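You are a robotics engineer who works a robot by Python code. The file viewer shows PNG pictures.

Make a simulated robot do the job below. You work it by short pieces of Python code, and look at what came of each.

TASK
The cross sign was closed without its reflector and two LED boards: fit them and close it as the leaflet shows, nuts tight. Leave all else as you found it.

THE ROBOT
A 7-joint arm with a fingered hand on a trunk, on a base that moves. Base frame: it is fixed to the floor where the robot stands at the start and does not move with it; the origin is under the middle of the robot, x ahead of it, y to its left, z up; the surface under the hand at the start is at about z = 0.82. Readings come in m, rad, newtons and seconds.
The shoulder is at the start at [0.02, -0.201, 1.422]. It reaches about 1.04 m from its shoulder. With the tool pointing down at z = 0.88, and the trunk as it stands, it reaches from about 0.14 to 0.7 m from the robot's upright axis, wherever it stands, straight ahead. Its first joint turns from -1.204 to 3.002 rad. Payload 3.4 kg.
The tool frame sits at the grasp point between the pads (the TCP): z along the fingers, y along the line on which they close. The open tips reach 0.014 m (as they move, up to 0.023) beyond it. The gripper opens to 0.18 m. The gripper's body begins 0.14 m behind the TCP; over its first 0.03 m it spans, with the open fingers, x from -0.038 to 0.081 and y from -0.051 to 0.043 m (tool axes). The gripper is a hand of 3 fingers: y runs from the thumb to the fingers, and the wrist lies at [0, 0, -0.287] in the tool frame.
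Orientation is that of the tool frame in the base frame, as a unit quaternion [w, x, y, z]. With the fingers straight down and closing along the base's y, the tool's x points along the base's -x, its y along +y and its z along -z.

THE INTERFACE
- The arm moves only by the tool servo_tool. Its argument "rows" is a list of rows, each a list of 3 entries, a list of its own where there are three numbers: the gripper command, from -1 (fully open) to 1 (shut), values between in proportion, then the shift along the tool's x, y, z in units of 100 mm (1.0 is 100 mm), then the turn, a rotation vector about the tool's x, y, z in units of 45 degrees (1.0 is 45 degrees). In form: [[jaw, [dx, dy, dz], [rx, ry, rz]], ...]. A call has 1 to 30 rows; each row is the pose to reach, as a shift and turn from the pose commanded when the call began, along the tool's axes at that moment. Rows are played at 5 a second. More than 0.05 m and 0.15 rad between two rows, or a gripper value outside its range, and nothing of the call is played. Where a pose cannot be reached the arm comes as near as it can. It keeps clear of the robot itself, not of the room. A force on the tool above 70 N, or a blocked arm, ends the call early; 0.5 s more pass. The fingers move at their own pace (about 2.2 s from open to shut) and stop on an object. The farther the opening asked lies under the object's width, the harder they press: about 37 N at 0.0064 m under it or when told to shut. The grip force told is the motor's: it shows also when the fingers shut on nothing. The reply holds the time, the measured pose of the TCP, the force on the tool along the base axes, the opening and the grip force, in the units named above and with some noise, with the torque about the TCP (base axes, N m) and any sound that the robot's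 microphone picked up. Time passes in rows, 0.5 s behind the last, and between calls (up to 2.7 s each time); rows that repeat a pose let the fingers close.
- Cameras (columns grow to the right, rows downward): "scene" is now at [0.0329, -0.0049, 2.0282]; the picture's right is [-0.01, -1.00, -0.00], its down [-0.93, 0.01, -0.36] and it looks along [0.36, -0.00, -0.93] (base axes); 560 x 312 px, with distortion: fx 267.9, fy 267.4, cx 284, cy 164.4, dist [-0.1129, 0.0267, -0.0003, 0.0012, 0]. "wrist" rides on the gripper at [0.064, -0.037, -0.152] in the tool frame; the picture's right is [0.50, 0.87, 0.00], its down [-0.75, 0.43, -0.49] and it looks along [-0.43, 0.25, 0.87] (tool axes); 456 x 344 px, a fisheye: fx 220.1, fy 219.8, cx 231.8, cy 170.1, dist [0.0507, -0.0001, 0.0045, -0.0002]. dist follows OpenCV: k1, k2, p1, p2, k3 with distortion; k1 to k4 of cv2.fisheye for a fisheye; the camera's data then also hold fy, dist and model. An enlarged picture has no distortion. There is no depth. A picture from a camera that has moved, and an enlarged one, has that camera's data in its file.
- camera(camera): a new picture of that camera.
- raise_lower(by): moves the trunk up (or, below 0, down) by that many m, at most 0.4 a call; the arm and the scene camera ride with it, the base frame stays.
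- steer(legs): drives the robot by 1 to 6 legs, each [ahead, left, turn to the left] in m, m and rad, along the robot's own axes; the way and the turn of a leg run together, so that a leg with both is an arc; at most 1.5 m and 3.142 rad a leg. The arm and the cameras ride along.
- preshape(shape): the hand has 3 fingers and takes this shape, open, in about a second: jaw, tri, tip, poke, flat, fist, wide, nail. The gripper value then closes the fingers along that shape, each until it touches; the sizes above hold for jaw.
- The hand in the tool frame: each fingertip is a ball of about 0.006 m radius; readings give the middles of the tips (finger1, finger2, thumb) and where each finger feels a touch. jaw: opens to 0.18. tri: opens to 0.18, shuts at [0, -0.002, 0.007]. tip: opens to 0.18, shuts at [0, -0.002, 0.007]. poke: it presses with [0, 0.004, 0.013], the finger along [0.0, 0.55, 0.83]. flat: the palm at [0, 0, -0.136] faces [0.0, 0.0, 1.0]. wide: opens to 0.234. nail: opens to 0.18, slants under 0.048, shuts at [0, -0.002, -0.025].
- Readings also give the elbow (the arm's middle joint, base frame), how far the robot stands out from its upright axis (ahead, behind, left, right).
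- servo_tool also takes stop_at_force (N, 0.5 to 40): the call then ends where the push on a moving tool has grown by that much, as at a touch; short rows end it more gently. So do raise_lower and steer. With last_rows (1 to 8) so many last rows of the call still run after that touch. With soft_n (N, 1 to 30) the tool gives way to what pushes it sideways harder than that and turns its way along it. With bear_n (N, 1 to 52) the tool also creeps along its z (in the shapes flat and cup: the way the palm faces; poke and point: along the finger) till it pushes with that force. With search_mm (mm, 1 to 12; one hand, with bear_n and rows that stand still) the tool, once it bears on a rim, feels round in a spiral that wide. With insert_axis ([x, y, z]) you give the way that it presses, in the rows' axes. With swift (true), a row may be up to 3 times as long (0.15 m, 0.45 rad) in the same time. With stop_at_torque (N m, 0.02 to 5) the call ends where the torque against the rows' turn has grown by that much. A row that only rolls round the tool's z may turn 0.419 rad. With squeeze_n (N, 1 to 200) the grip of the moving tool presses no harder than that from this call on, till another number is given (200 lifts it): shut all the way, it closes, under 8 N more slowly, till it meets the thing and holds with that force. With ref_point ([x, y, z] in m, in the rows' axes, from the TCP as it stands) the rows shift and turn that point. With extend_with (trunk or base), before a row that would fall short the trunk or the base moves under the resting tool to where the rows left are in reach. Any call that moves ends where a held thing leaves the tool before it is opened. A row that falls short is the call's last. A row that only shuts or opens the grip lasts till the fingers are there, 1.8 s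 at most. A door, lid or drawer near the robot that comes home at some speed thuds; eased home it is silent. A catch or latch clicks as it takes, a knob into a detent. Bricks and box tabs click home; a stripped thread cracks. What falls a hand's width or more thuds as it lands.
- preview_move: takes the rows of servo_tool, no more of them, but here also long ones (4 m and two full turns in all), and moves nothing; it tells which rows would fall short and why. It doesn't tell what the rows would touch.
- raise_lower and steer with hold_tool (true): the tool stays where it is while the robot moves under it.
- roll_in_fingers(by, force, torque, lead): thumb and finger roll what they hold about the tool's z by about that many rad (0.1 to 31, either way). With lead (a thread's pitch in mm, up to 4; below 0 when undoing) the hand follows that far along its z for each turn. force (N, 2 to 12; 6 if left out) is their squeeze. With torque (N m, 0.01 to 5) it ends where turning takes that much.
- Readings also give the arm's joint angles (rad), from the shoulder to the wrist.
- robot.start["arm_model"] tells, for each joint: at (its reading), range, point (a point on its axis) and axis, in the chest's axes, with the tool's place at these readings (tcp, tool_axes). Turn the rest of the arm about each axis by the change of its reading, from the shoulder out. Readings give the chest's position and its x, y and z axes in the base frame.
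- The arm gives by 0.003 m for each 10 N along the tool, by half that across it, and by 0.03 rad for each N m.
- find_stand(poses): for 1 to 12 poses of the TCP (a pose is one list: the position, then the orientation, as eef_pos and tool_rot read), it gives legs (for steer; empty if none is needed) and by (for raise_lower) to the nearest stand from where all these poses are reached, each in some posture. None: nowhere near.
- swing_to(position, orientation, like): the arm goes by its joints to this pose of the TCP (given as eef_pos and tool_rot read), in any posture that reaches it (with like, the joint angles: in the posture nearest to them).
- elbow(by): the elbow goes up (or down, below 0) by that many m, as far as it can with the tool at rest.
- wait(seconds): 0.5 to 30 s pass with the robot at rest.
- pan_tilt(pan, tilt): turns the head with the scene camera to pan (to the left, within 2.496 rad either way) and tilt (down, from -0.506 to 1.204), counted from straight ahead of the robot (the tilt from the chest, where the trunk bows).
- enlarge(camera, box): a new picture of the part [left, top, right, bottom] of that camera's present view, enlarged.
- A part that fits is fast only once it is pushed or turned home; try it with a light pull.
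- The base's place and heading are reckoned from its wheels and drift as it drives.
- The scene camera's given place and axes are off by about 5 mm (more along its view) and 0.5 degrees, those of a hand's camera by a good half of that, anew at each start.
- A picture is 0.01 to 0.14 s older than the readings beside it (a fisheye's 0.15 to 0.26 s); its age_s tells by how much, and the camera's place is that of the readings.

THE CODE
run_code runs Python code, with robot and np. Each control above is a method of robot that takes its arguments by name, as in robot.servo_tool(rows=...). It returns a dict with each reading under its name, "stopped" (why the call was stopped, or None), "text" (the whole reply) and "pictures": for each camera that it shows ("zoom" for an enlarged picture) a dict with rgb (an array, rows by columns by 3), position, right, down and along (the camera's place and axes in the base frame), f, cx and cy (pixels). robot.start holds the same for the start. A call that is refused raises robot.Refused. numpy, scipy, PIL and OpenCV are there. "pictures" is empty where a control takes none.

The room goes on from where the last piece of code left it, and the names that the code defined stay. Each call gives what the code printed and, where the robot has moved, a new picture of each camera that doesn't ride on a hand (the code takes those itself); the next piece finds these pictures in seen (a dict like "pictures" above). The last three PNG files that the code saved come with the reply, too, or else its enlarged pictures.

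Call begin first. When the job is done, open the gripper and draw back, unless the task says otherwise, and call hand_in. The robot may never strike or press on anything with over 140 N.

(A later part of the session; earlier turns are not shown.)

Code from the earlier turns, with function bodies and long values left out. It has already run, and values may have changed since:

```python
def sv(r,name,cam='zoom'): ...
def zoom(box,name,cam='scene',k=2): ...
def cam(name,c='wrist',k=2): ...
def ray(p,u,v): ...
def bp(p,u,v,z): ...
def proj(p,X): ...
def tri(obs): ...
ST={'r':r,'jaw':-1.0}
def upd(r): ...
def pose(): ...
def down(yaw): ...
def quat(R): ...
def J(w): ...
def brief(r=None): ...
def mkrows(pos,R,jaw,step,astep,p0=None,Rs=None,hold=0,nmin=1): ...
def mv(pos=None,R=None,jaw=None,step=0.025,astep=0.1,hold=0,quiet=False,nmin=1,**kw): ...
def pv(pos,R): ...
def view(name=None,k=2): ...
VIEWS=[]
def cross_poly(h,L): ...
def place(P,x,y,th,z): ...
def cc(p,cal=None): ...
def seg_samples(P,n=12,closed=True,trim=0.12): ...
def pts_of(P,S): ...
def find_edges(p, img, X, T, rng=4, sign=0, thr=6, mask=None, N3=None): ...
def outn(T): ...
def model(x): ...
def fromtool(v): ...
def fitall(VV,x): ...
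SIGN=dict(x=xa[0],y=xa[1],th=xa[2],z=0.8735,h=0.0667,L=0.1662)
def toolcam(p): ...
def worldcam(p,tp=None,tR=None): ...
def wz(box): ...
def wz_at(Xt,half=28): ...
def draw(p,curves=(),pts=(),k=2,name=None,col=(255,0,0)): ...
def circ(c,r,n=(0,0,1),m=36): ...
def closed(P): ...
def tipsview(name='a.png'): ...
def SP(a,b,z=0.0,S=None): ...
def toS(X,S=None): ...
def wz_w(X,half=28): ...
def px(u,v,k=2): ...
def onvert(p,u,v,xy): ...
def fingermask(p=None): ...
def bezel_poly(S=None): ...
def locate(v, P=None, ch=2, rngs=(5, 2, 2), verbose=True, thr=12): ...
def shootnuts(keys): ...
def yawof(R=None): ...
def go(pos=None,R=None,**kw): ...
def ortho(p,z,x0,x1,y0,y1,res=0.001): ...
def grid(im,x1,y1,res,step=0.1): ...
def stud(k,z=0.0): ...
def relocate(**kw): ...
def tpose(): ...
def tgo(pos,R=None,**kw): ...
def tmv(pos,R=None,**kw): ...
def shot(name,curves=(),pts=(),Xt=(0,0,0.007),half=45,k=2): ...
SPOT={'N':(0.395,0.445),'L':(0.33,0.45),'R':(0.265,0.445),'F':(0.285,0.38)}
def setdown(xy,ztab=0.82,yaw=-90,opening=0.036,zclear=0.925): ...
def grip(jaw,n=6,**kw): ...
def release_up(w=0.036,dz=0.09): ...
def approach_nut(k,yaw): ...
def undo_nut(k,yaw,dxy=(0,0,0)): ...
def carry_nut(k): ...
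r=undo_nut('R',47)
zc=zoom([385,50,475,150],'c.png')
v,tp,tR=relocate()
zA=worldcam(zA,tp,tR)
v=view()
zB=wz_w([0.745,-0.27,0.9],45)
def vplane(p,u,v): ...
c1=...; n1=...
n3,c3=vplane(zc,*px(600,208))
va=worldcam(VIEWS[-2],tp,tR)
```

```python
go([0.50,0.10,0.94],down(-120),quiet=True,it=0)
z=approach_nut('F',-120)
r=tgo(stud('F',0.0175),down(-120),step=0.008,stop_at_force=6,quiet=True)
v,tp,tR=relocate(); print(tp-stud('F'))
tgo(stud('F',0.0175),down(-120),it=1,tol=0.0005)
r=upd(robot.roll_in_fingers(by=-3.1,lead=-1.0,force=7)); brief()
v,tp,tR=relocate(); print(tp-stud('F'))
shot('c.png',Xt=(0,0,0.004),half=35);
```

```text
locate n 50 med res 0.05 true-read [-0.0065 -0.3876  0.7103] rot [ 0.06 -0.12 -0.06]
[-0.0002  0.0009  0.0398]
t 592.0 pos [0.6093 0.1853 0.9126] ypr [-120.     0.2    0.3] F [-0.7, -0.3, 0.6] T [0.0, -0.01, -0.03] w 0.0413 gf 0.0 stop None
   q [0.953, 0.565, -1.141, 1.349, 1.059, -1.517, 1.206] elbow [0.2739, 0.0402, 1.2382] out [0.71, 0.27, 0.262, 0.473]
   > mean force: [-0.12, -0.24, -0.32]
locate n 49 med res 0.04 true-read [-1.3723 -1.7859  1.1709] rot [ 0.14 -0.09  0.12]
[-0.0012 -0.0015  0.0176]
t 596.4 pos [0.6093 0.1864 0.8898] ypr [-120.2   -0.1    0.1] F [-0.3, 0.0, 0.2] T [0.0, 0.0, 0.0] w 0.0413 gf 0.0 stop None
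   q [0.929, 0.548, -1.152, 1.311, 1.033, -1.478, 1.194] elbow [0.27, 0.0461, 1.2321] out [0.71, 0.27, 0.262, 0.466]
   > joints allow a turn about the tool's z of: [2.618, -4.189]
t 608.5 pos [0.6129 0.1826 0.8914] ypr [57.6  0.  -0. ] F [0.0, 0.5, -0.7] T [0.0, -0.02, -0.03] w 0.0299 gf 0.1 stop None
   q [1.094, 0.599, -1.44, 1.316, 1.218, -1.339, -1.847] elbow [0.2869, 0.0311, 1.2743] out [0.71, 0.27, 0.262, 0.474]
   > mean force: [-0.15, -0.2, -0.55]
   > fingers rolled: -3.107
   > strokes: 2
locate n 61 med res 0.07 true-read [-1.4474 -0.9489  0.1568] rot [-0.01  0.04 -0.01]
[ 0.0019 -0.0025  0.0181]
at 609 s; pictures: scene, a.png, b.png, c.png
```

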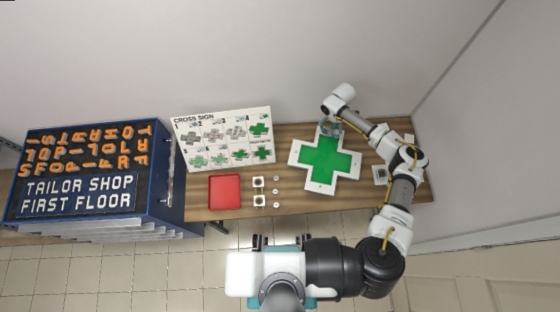

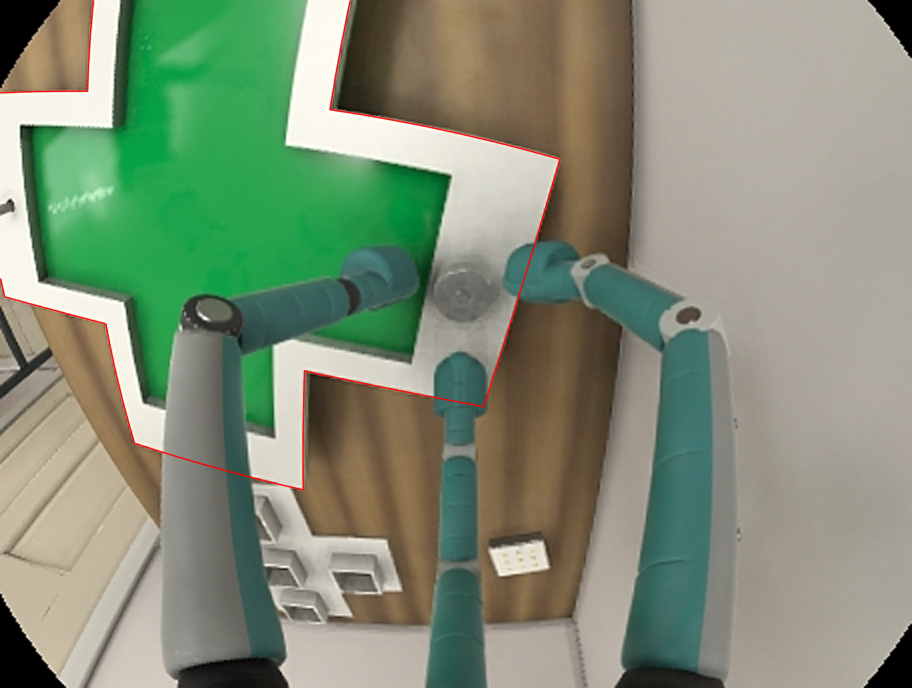

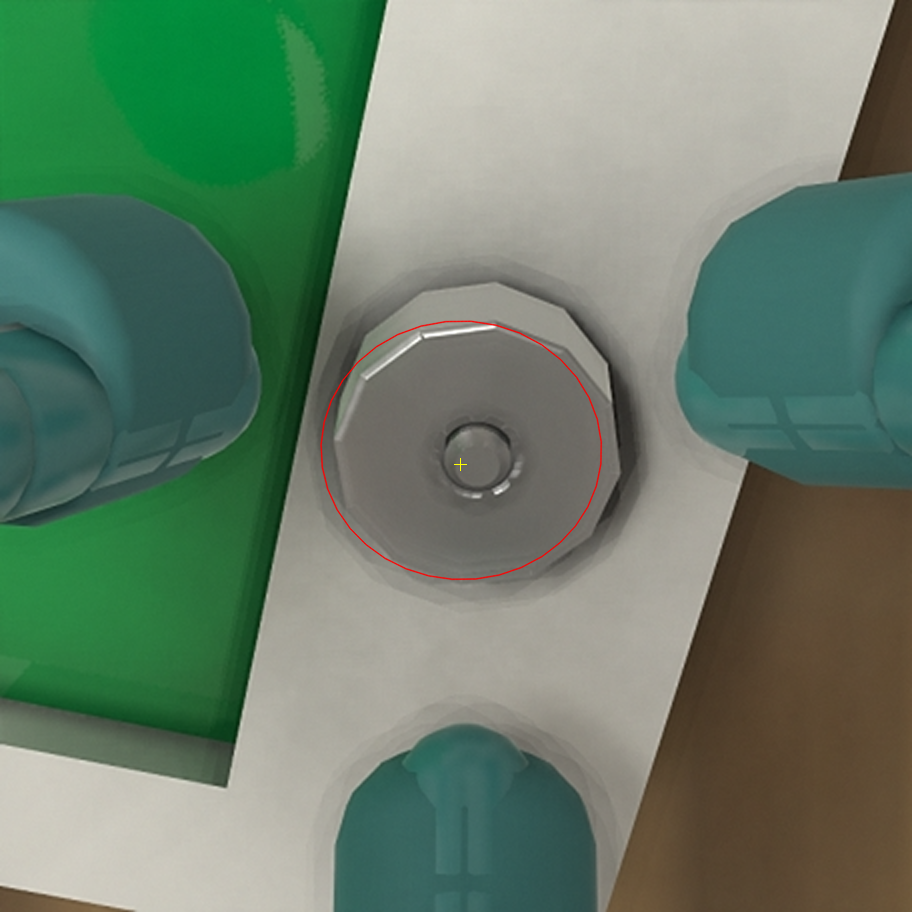

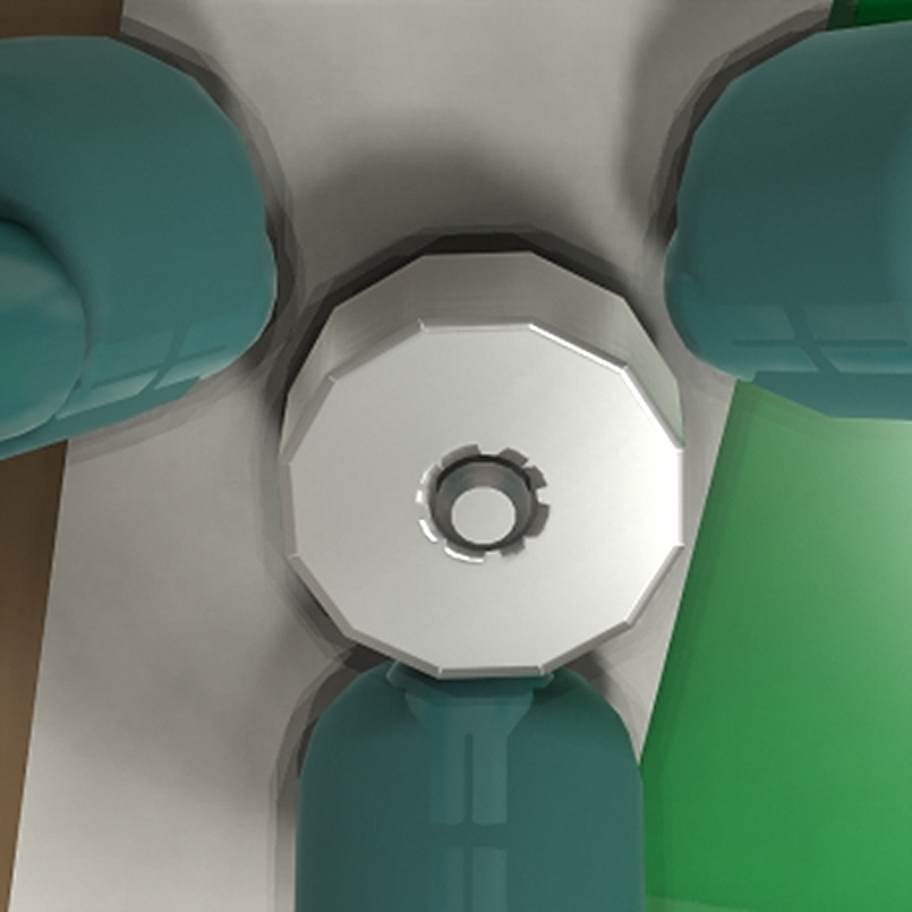

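```python
dF=np.array([0.0011,-0.0007,0])
def rewind(target,yaw,w=0.040):
    grip(J(w),3)
    y0=yawof(); 
    tmv(target,down((y0+yaw)/2),quiet=True,astep=0.14); tgo(target,down(yaw),quiet=True,astep=0.14)
for i in range(8):
    rewind(stud('F',0.018+0.0005*i)+dF,-120)
    if i%3==0: relocate(); tgo(stud('F',0.018+0.0005*i)+dF,down(-120),quiet=True,it=1,tol=0.0005)
    r=upd(robot.roll_in_fingers(by=-3.1,lead=-1.0,force=7)); print(i,r['eef_pos'],round(yawof()),r['width'],r['stopped'],r['force'])
    if r['stopped'] or not 40<yawof()<75: break
brief(); shot('c.png',Xt=(0,0,0.004),half=35);
```

```text
locate n 49 med res 0.05 true-read [-1.5402 -0.905   0.7721] rot [ 0.02 -0.1  -0.  ]
0 [0.6087, 0.1852, 0.8898] 58 0.032 None [-0.2, 0.0, 0.1]
1 [0.6098, 0.184, 0.891] 58 0.0321 None [0.8, -0.7, 0.1]
2 [0.6111, 0.1857, 0.8918] 58 0.0344 None [0.4, -0.7, -0.1]
locate n 47 med res 0.06 true-read [-0.8879 -0.5464  0.7379] rot [ 0.04 -0.12  0.02]
3 [0.6107, 0.1838, 0.8936] 57 0.0302 None [-0.3, 0.7, 0.4]
4 [0.6143, 0.1858, 0.8926] 58 0.029 None [-0.6, 0.0, 0.0]
5 [0.6128, 0.1863, 0.8937] 57 0.0304 None [0.0, -0.4, -0.5]
locate n 49 med res 0.04 true-read [-2.0606 -0.5305 -0.1185] rot [ 0.03 -0.09  0.  ]
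6 [0.6115, 0.1847, 0.8952] 58 0.0268 None [-0.4, -0.1, 0.0]
7 [0.6115, 0.1856, 0.9018] 58 0.0211 it has come off its thread and is still held [-1.1, 0.1, 0.5]
t 775.6 pos [0.6115 0.1856 0.9018] ypr [57.6 -0.   0.2] F [-1.1, 0.1, 0.5] T [-0.05, -0.01, -0.02] w 0.0211 gf 6.8 stop it has come off its thread and is still held
   q [0.934, 0.555, -1.121, 1.34, 1.033, -1.52, -1.906] elbow [0.2749, 0.0409, 1.2254] out [0.707, 0.27, 0.262, 0.47]
   > touch: [[0.0109, 0.0062, 0.0067], [-0.0111, 0.0054, 0.0069], [0.0009, -0.0131, 0.0074]]
   > fingers rolled: -3.107
   > strokes: 2
   > stopped: it has come off its thread and is still held
at 776 s; pictures: scene, c.png
```

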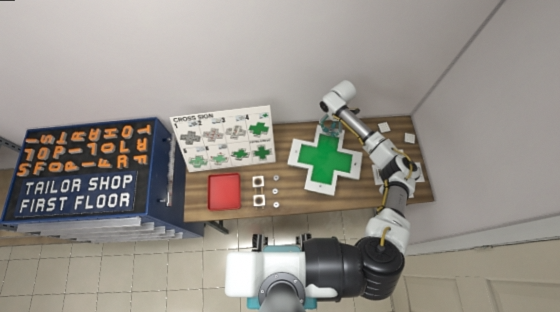

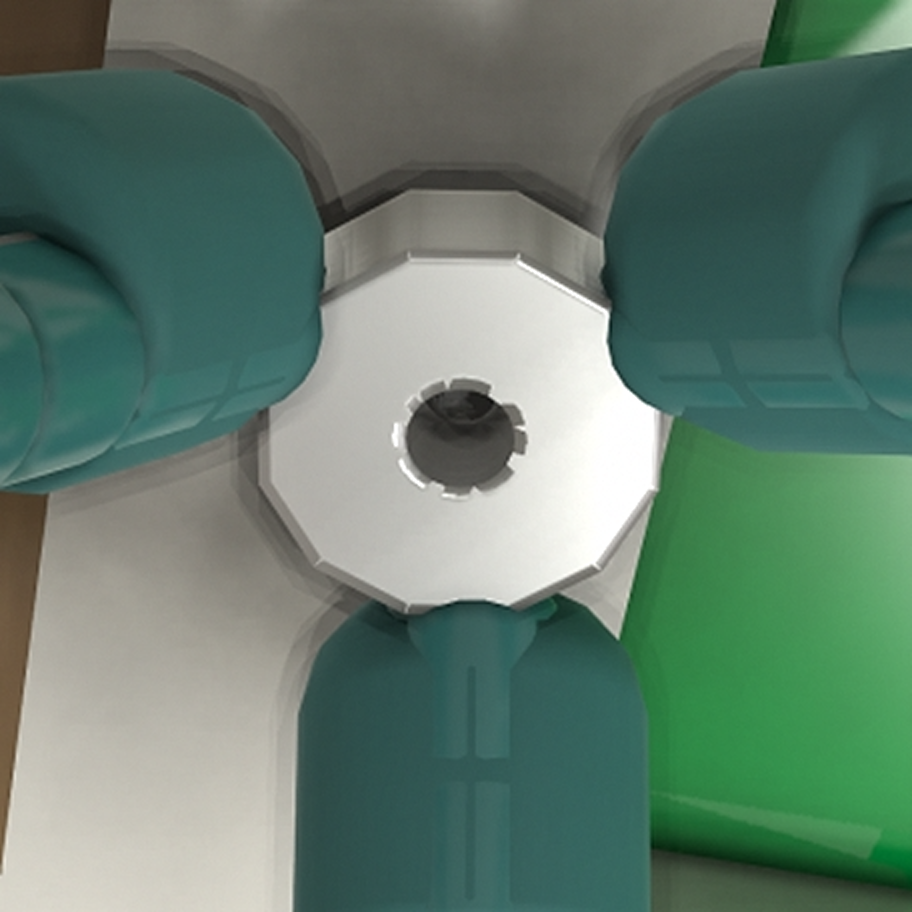

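```python
p,R=pose()
r=mv(p+[0,0,0.03],R,jaw=1.0,step=0.004,squeeze_n=8,stop_at_force=6)
assert not r['stopped'] and 0.017<r['width']<0.025
xy=SPOT['F']
go([0.5,0.25,0.935],down(0),quiet=True,it=0)
go([xy[0],xy[1],0.93],down(-120),quiet=True,it=0)
go([xy[0],xy[1],0.85],down(-120),quiet=True,it=1)
r=mv([xy[0],xy[1],0.829],down(-120),step=0.001,stop_at_force=2.5)
shot('b.png',Xt=(0,0,0.004),half=35)
if r['stopped'] and r['eef_pos'][2]<0.843: release_up(); print('released')
view('a.png');
```

```text
t 777.8 pos [0.6106 0.1861 0.9327] ypr [57.6 -0.   0.2] F [-0.3, -0.6, -0.7] T [-0.04, 0.0, 0.02] w 0.021 gf 8.5 stop None
   q [0.958, 0.578, -1.101, 1.398, 1.054, -1.576, -1.885] elbow [0.2724, 0.0339, 1.237] out [0.707, 0.27, 0.262, 0.477]
   > touch: [[0.0099, 0.0062, 0.0076], [-0.011, 0.0056, 0.0076], [0.0, -0.0138, 0.0068]]
   > joints allow a turn about the tool's z of: [5.76, -1.047]
t 792.0 pos [0.2853 0.3797 0.8379] ypr [-120.2   -0.2   -0. ] F [-0.2, -0.9, 0.6] T [0.02, -0.02, -0.02] w 0.0213 gf 7.8 stop stopped in row 16: the force on the tool changed by as much as was asked; the commanded pose now lies on the row's line, as far along as the tool got
   q [0.527, 0.578, -1.428, 2.155, 0.599, -1.649, 1.997] elbow [0.1629, 0.0391, 1.1268] out [0.378, 0.27, 0.262, 0.458]
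   > touch: [[0.011, 0.0054, 0.0076], [-0.011, 0.006, 0.0067], [0.0002, -0.0129, 0.0074]]
   > joints allow a turn about the tool's z of: [1.92, -5.585]
   > stopped in row 16: the force on the tool changed by as much as was asked; the commanded pose now lies on the row's line, as far along as the tool got
released
at 796 s; pictures: scene, b.png, a.png
```

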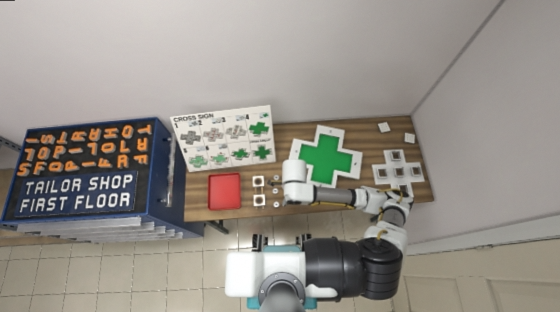

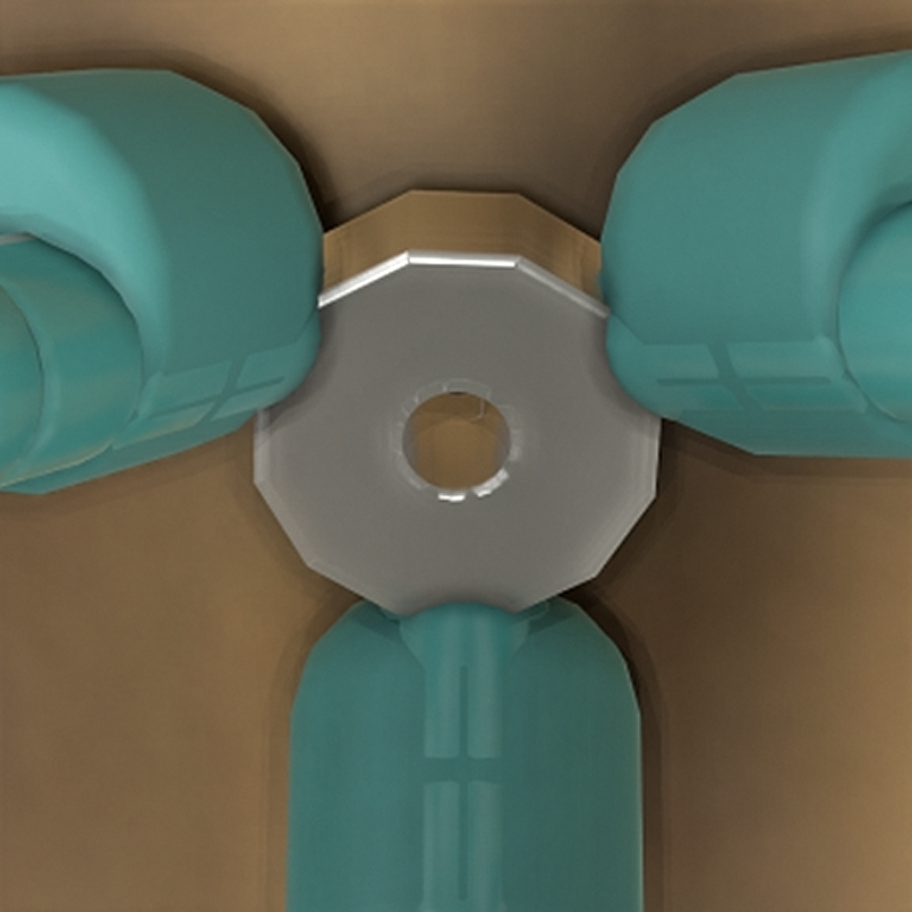

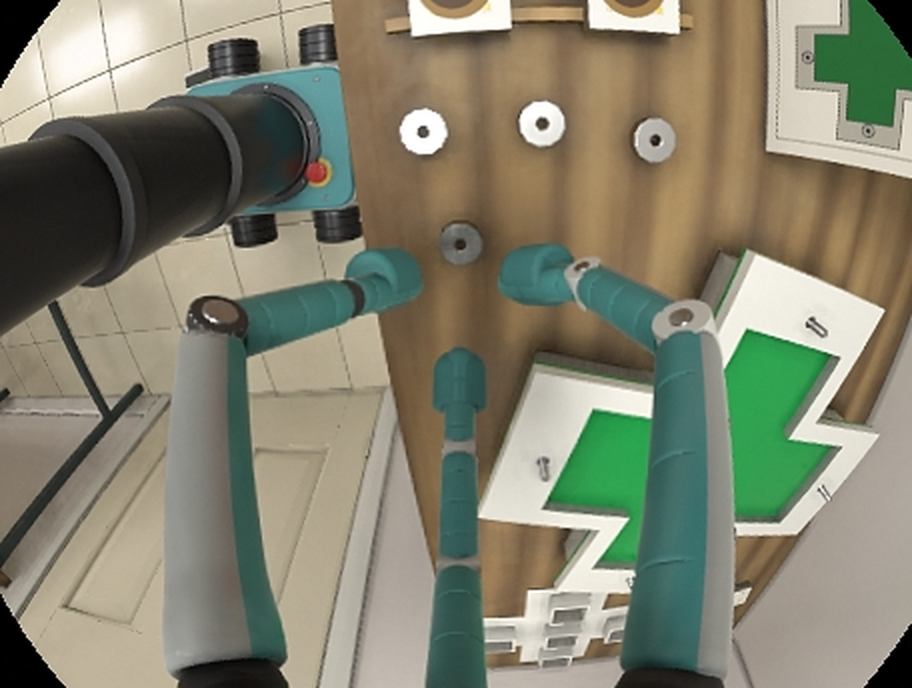

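```python
go([0.30,0.58,0.94],down(60),jaw=-1); upd(robot.wait(seconds=0.5)); vT1=worldcam(view('a.png'))
go([0.30,0.70,0.96],down(-120)); upd(robot.wait(seconds=0.5)); vT2=worldcam(view('b.png'))
```

```text
long way round
t 805.5 pos [0.2998 0.5802 0.941 ] ypr [59.7  0.  -0. ] F [0.2, 0.1, -0.7] T [0.02, 0.0, -0.01] w 0.1798 gf 0.1 stop None
   q [1.166, 0.089, -1.782, 1.99, 1.1, -1.525, -0.661] elbow [0.3413, 0.2174, 1.2596] out [0.457, 0.27, 0.263, 0.28]
   > joints allow a turn about the tool's z of: [4.014, -2.443]
t 815.2 pos [0.2996 0.7    0.9599] ypr [-119.8    0.3    0.3] F [-0.5, 0.4, 0.3] T [0.01, 0.01, 0.0] w 0.1798 gf 0.0 stop None
   q [0.951, -0.209, -1.562, 1.655, 0.972, -1.74, 2.327] elbow [0.2884, 0.3318, 1.2049] out [0.422, 0.27, 0.376, 0.271]
   > joints allow a turn about the tool's z of: [0.873, -5.411]
at 816 s; pictures: scene, a.png, b.png
```

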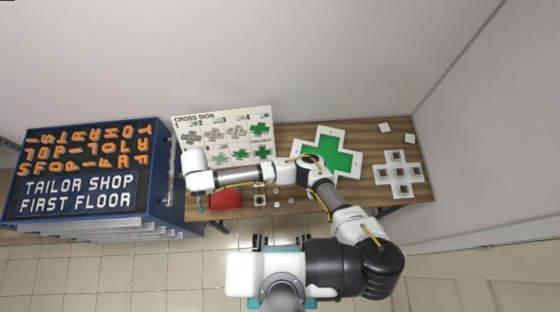

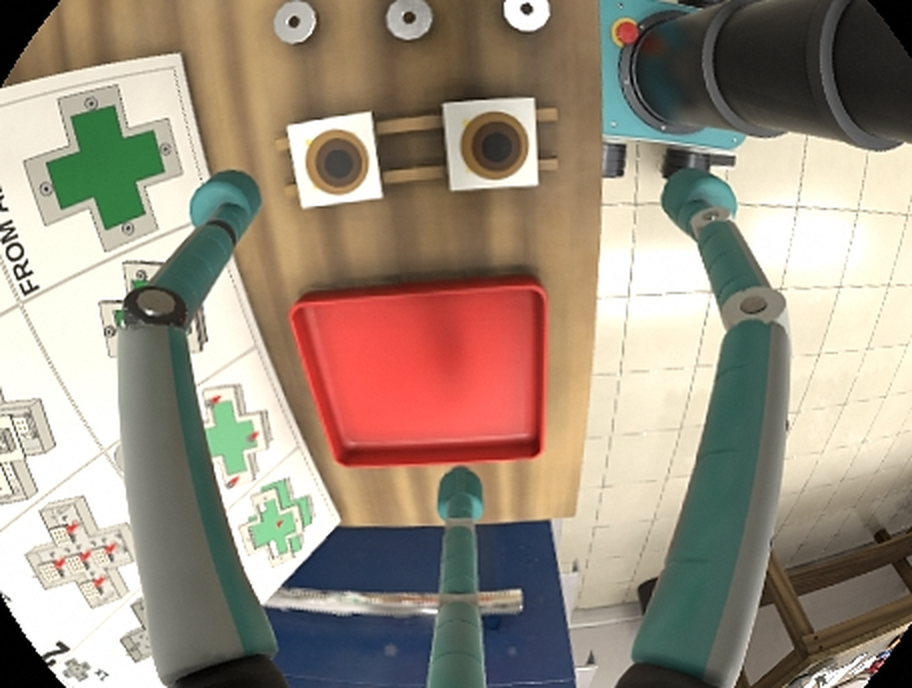

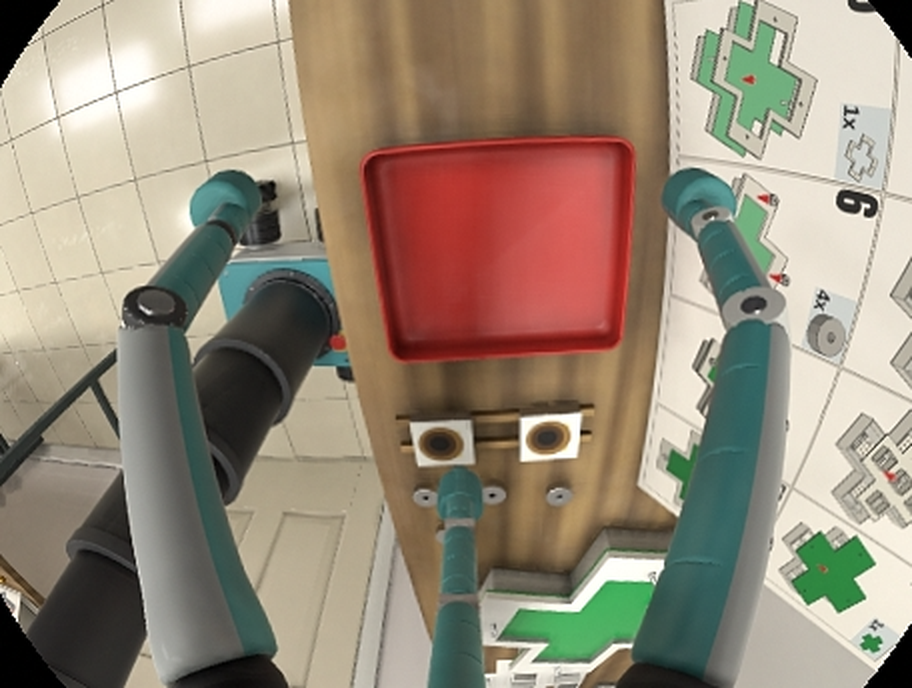

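```python
def T2(a,b,A=None,B=None):
    X,e=tri([(A or vT1,*px(*a)),(B or vT2,*px(*b))]); return X.round(4),round(float(e[0]),4)
print('tray far-right',T2((297,303),(617,346)))
print('tray near-right',T2((543,288),(398,357)))
print('tray near-left',T2((540,457),(367,157)))
print('tray far-left',T2((341,462),(630,144)))
print('burnt far',T2((337,162),(549,438)),'near',T2((494,146),(440,442)))
print('burnt corners',T2((287,123),(578,458)),T2((535,97),(419,466)),T2((538,186),(413,420)),T2((301,207),(581,413)))
print('leaflet R',T2((181,53),(639,486)),'L',bp(vT1,*px(338,527),0.8215))
print('nuts',T2((294,21),(560,495)),T2((409,17),(493,494)),T2((527,9),(426,496)))
print('leaflet pt (5 arrow)',T2((281,524),(749,79)), T2((254,438),(766,199)))
print('cabinet handle', bp(vT1,*px(520,600),0.9),'table edge',bp(vT1,*px(577,517),0.8215),bp(vT1,*px(603,20),0.8215))
```

```text
tray far-right (array([0.4109, 0.6188, 0.8376]), 0.0017)
tray near-right (array([0.2502, 0.6089, 0.8393]), 0.0013)
tray near-left (array([0.2402, 0.7507, 0.8429]), 0.0012)
tray far-left (array([0.4009, 0.7618, 0.8395]), 0.0001)
burnt far (array([0.3707, 0.5293, 0.8376]), 0.0001) near (array([0.2802, 0.5231, 0.8356]), 0.0008)
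burnt corners (array([0.3996, 0.504 , 0.8365]), 0.0002) (array([0.2595, 0.4949, 0.8368]), 0.0006) (array([0.2565, 0.5459, 0.8348]), 0.0015) (array([0.3953, 0.5549, 0.8368]), 0.001)
leaflet R (array([0.4747, 0.4484, 0.8239]), 0.0008) L [0.4305 0.8786 0.8215]
nuts (array([0.3938, 0.4437, 0.8271]), 0.0004) (array([0.3275, 0.4485, 0.8282]), 0.0001) (array([0.2629, 0.444 , 0.8277]), 0.0)
leaflet pt (5 arrow) (array([0.4577, 0.8096, 0.8731]), 0.0) (array([0.4841, 0.7389, 0.8487]), 0.0136)
cabinet handle [0.2496 0.8795 0.9   ] table edge [0.1872 0.8598 0.8215] [0.2178 0.4455 0.8215]
at 816 s; pictures: none, as the robot has not moved
```

```python
go([0.30,0.45,0.96],down(-103),quiet=True,it=0)
r=upd(robot.preshape(shape='jaw'))
YG=np.degrees(SIGN['th'])-90
go(SP(-0.129,0,0.06),down(YG),jaw=J(0.172),quiet=True,it=0)
tgo(SP(-0.129,0,0.036),down(YG)); v,tp,tR=relocate(); print(ST['r']['fingertips'])
draw(worldcam(v,tp,tR),[closed(bezel_poly())],name='a.png')
for t in ST['r']['fingertips']: print(toS(tp+tR.apply(t)))
print(robot.find_stand(poses=[[0.15,0.667,0.85]+quat(down(-84)),[0.15,0.667,0.93]+quat(down(-84))])['text'])
```

```text
t 824.0 pos [0.3533 0.2453 0.9089] ypr [-103.4    0.2    0.1] F [1.0, -0.4, -0.7] T [-0.01, 0.0, -0.01] w 0.1714 gf 0.1 stop None
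   q [0.93, 0.949, -1.564, 2.271, 0.951, -1.431, 1.595] elbow [0.1898, -0.0721, 1.2703] out [0.458, 0.27, 0.262, 0.569]
   > joints allow a turn about the tool's z of: [1.92, -4.887]
locate n 87 med res 0.05 true-read [-0.5341 -1.3574  0.7176] rot [-0.1  -0.09  0.06]
[[0.0798, 0.0459, 0.0067], [-0.0815, 0.0454, 0.0078], [-0.0004, -0.0927, 0.0063]]
[-0.0792  0.0795  0.0292]
[-0.0802 -0.0818  0.0281]
[-0.218  -0.0003  0.0299]
legs: []
by: 0.0
at 824 s; pictures: scene, a.png
```

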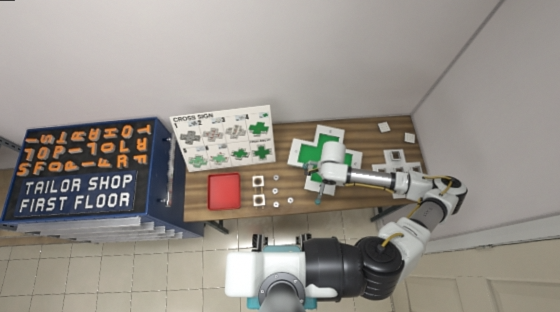

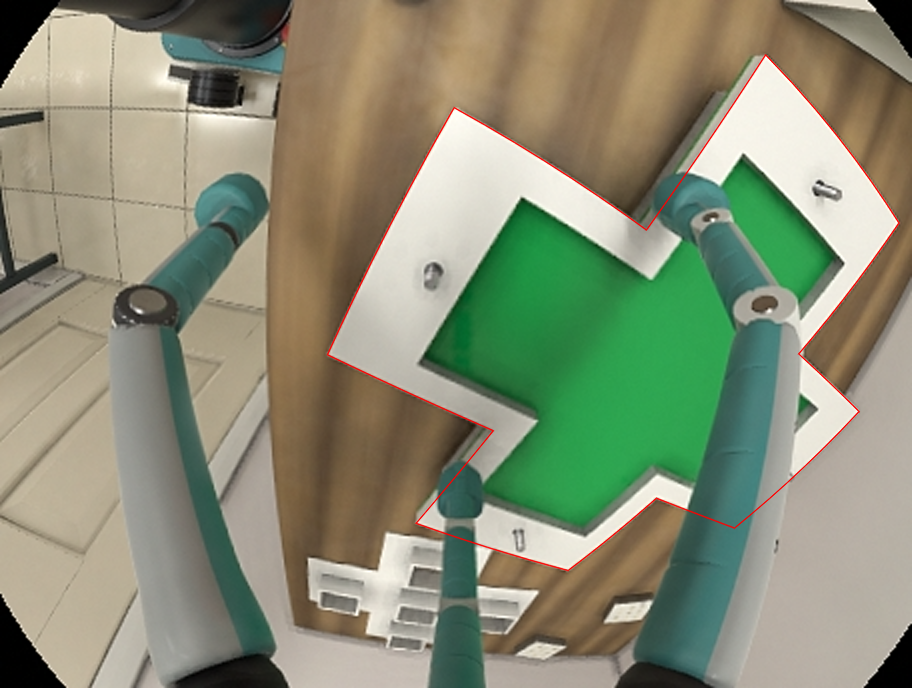

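```python
tgo(SP(-0.130,0,0.022),down(YG),quiet=True); v,tp,tR=relocate(); print(toS(tp))
r=tmv(SP(-0.130,0,-0.003),down(YG),step=0.004,stop_at_force=4)
v,tp,tR=relocate(); print(toS(tp))
tgo(SP(-0.130,0,-0.003),down(YG),it=1,quiet=True); v,tp,tR=relocate(); print(toS(tp))
for t in ST['r']['fingertips']: print(toS(tp+tR.apply(t)))
tipsview('a.png')
```

```text
locate n 84 med res 0.03 true-read [ 0.2619 -1.3071  1.2922] rot [-0.02  0.02  0.08]
[-0.1292  0.0012  0.0227]
t 828.8 pos [0.3471 0.2472 0.8709] ypr [-103.4    0.2    0. ] F [-0.1, -0.2, -0.5] T [-0.02, 0.02, 0.01] w 0.1714 gf 0.0 stop None
   q [0.866, 0.923, -1.59, 2.206, 0.873, -1.379, 1.59] elbow [0.186, -0.0648, 1.2488] out [0.453, 0.27, 0.262, 0.562]
   > joints allow a turn about the tool's z of: [2.618, -4.887]
locate n 69 med res 0.03 true-read [ 0.7586 -1.907   0.6184] rot [ 0.04 -0.03  0.08]
[-0.1305  0.0002 -0.002 ]
locate n 69 med res 0.03 true-read [ 1.2948 -0.1995  2.1581] rot [ 0.02 -0.13  0.12]
[-0.1291  0.0014 -0.0024]
[-0.0835  0.0813 -0.0088]
[-0.0834 -0.08   -0.0103]
[-0.2218  0.0007 -0.0091]
at 831 s; pictures: scene, a.png
```

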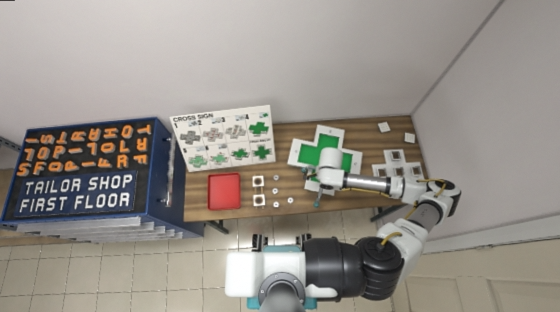

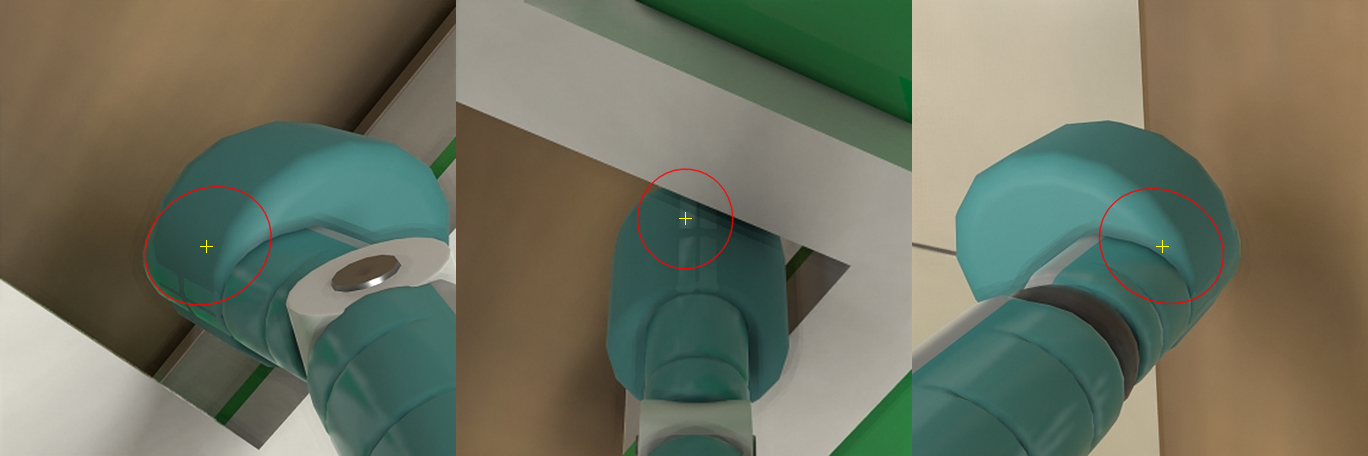

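```python
def tinfo(r=None):
    r=r or ST['r']; print('w',r['width'],'gf',r['gripper_force'],'F',r.get('mean force',r['force']),'T',r['ft_torque'],'\n  tips',r['fingertips'],'\n  touch',r.get('touch'),r['stopped'])
for w in(0.155,0.14,0.12):
    r=grip(J(w),5,squeeze_n=10); tinfo()
view('a.png');
```

```text
w 0.1555 gf 0.1 F [0.1, -0.36, 0.21] T [-0.02, -0.03, 0.0] 
  tips [[0.0729, 0.0424, 0.0065], [-0.0726, 0.042, 0.0082], [0.0001, -0.0845, 0.0074]] 
  touch None None
w 0.1431 gf 0.1 F [0.96, -0.79, -0.52] T [-0.02, -0.01, 0.02] 
  tips [[0.0687, 0.0385, 0.0068], [-0.069, 0.039, 0.0071], [0.0002, -0.076, 0.0081]] 
  touch [[0.0668, 0.0402, 0.0057], [-0.0682, 0.0399, 0.0061], None] None
w 0.128 gf 10.3 F [3.0, -1.12, -0.46] T [0.0, 0.04, -0.01] 
  tips [[0.0668, 0.0352, 0.0087], [-0.0678, 0.0342, 0.0073], [-0.0002, -0.0594, 0.0082]] 
  touch [[0.0665, 0.0352, 0.007], [-0.0677, 0.0349, 0.0073], None] None
at 842 s; pictures: scene, a.png
```

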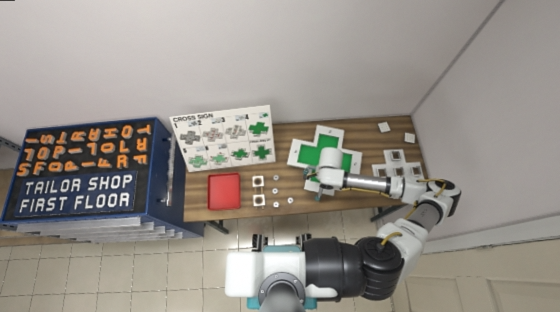

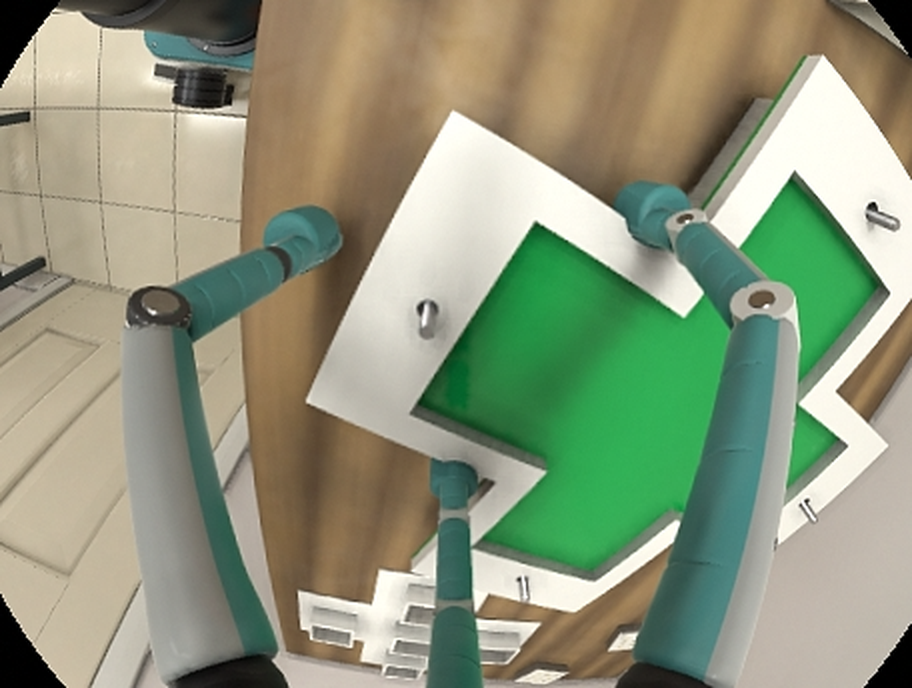

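```python
v,tp,tR=relocate()
for t in ST['r']['fingertips']: print(toS(tp+tR.apply(t)))
tinfo()
tipsview('a.png')
zoom([285,150,355,205],'b.png');
```

```text
locate n 67 med res 0.04 true-read [ 0.8579 -2.2237  0.3092] rot [-0.06 -0.16 -0.06]
[-0.0909  0.0673 -0.0107]
[-0.0918 -0.0673 -0.0097]
[-0.1855  0.0003 -0.0109]
w 0.128 gf 10.2 F [2.87, -1.51, -0.38] T [-0.01, -0.05, -0.02] 
  tips [[0.0668, 0.0352, 0.0087], [-0.0678, 0.0342, 0.0073], [-0.0002, -0.0594, 0.0082]] 
  touch [[0.0669, 0.0348, 0.0071], [-0.068, 0.0356, 0.0069], None] None
at 849 s; pictures: scene, a.png, b.png
```

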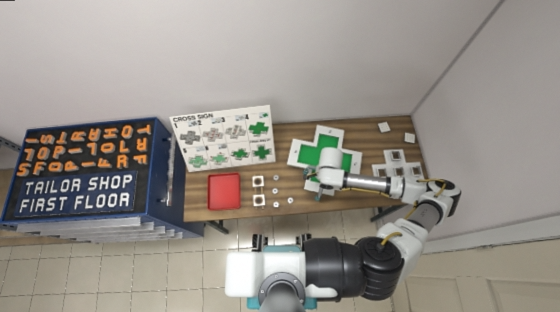

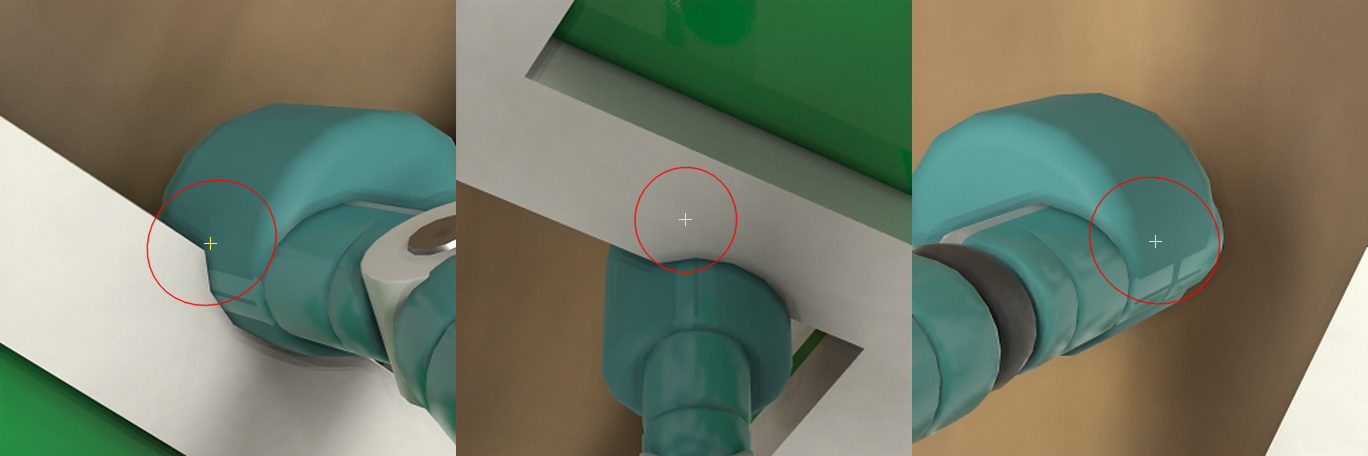

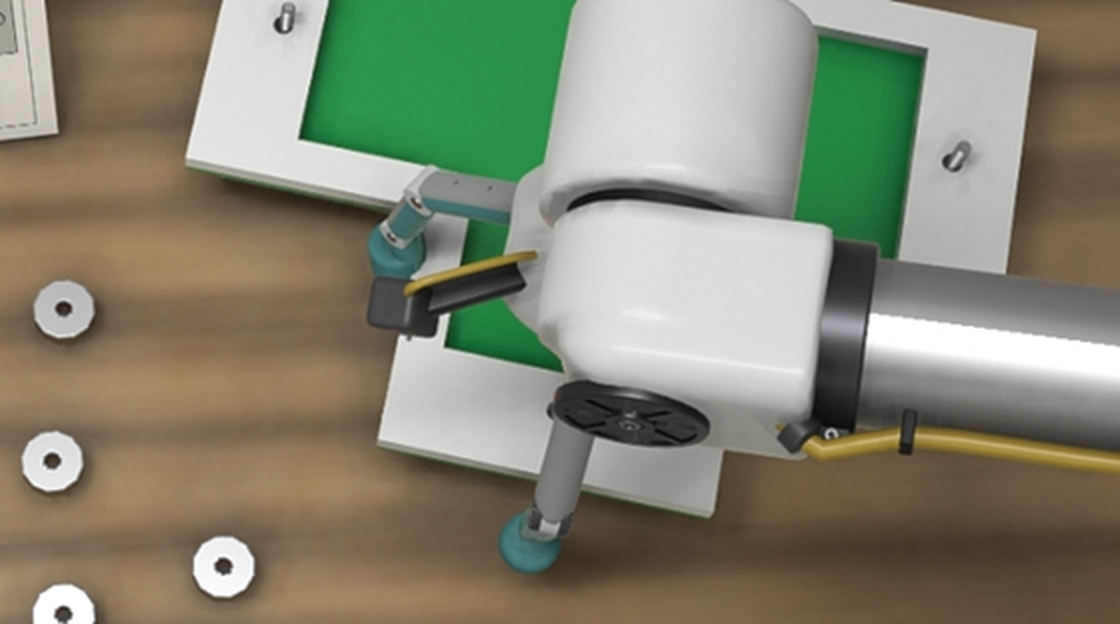

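```python
r=grip(J(0.10),6,squeeze_n=16); tinfo()
v,tp,tR=relocate(); print(toS(tp))
```

```text
w 0.115 gf 15.6 F [6.1, -1.87, -0.63] T [-0.03, -0.03, -0.01] 
  tips [[0.0671, 0.0329, 0.0083], [-0.0673, 0.0326, 0.0083], [-0.0004, -0.0511, 0.009]] 
  touch [[0.0658, 0.0313, 0.0071], [-0.0681, 0.032, 0.0067], None] None
locate n 64 med res 0.04 true-read [ 1.8621 -1.8545  1.0834] rot [-0.04 -0.07 -0.07]
[-0.1243  0.0003 -0.0022]
at 859 s; pictures: scene
```

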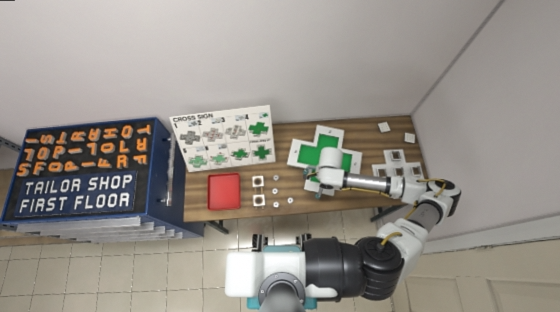

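```python
def rel(d,jaw=None,n=1,hold=2,rv=(0,0,0),**kw):
    # shift d (base axes), turn rv (base axes, rad), from the commanded pose
    p,R=pose(); dt=R.inv().apply(np.array(d,float)); rt=R.inv().apply(np.array(rv,float))
    if jaw is not None: ST['jaw']=jaw
    rows=[[ST['jaw'],(dt*(i+1)/n/0.1).tolist(),(rt*(i+1)/n/(np.pi/4)).tolist()] for i in range(n)]
    return upd(robot.servo_tool(rows=rows+[rows[-1]]*hold,**kw))
AX=SP(1,0)-SP(0,0); BX=SP(0,1)-SP(0,0)
r=rel(AX*0.003,n=2); tinfo()
r=grip(J(0.08),6,squeeze_n=24); tinfo()
v,tp,tR=relocate(); print(toS(tp))
```

```text
w 0.1149 gf 15.9 F [4.65, -1.63, -0.31] T [0.02, -0.02, -0.01] 
  tips [[0.0661, 0.0306, 0.0077], [-0.0682, 0.0313, 0.0083], [-0.0004, -0.0511, 0.009]] 
  touch [[0.0654, 0.0309, 0.0074], [-0.0675, 0.0317, 0.0073], None] None
w 0.1102 gf 24.0 F [3.98, -1.12, -0.16] T [-0.05, 0.01, -0.02] 
  tips [[0.0655, 0.0297, 0.0077], [-0.0676, 0.0298, 0.008], [0.0006, -0.0482, 0.0078]] 
  touch [[0.0666, 0.03, 0.0073], [-0.0678, 0.0298, 0.0065], [0.0, -0.044, 0.0085]] None
locate n 63 med res 0.03 true-read [ 0.9007 -1.7631  1.0633] rot [-0.08 -0.05 -0.06]
[-0.1229  0.0005 -0.0022]
at 865 s; pictures: scene
```

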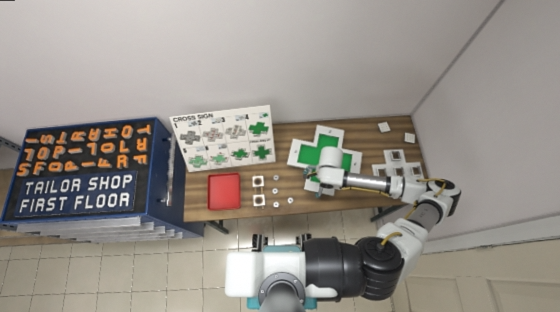

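```python
r=grip(1.0,6,squeeze_n=36); tinfo()
for i in range(2):
    F=np.array(ST['r']['mean force']); 
    if np.hypot(*F[:2])<1: break
    r=rel(np.r_[F[:2],0]*0.0006,n=2,hold=3); tinfo()
for i in range(3):
    r=rel([0,0,0.002],n=2,hold=3); tinfo(); print(r['eef_pos'])
z=wz_w(SP(-0.03,0.1662,-0.005),40); draw(z,name='a.png')
view('b.png');
```

```text
w 0.1076 gf 36.0 F [2.79, -0.53, 0.04] T [-0.07, -0.08, 0.0] 
  tips [[0.0655, 0.0297, 0.0077], [-0.0672, 0.0309, 0.0078], [-0.0003, -0.0452, 0.0088]] 
  touch [[0.0662, 0.03, 0.0075], [-0.0684, 0.0308, 0.0076], [-0.0002, -0.0418, 0.0065]] None
w 0.105 gf 36.5 F [-0.75, 0.16, 0.01] T [0.01, 0.04, -0.04] 
  tips [[0.0659, 0.0285, 0.0082], [-0.0676, 0.0299, 0.0077], [0.0002, -0.0428, 0.0087]] 
  touch [[0.0664, 0.0289, 0.004], [-0.0681, 0.0299, 0.0041], [0.0002, -0.0405, 0.0039]] None
w 0.105 gf 35.6 F [0.26, -0.08, 0.09] T [0.01, 0.08, 0.02] 
  tips [[0.0659, 0.0285, 0.0082], [-0.0676, 0.0299, 0.0077], [0.0002, -0.0428, 0.0087]] 
  touch [[0.0654, 0.0298, 0.0041], [-0.0678, 0.03, 0.0034], [0.0009, -0.0409, 0.0035]] None
[0.3535, 0.2452, 0.871]
w 0.1048 gf 35.3 F [-0.01, -0.11, -2.71] T [-0.04, 0.12, -0.01] 
  tips [[0.0659, 0.0285, 0.0082], [-0.0676, 0.0299, 0.0077], [0.0002, -0.0428, 0.0087]] 
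  touch [[0.0666, 0.0301, 0.0039], [-0.0678, 0.0315, 0.0045], [0.0, -0.0413, 0.0031]] None
[0.3532, 0.2466, 0.8729]
w 0.1048 gf 35.7 F [0.33, -0.19, -2.89] T [-0.02, 0.15, -0.03] 
  tips [[0.0659, 0.0285, 0.0082], [-0.0676, 0.0299, 0.0077], [0.0002, -0.0428, 0.0087]] 
  touch [[0.0663, 0.0304, 0.0045], [-0.0683, 0.0314, 0.0043], [0.0002, -0.0406, 0.002]] None
[0.3536, 0.2449, 0.8766]
at 872 s; pictures: scene, a.png, b.png
```

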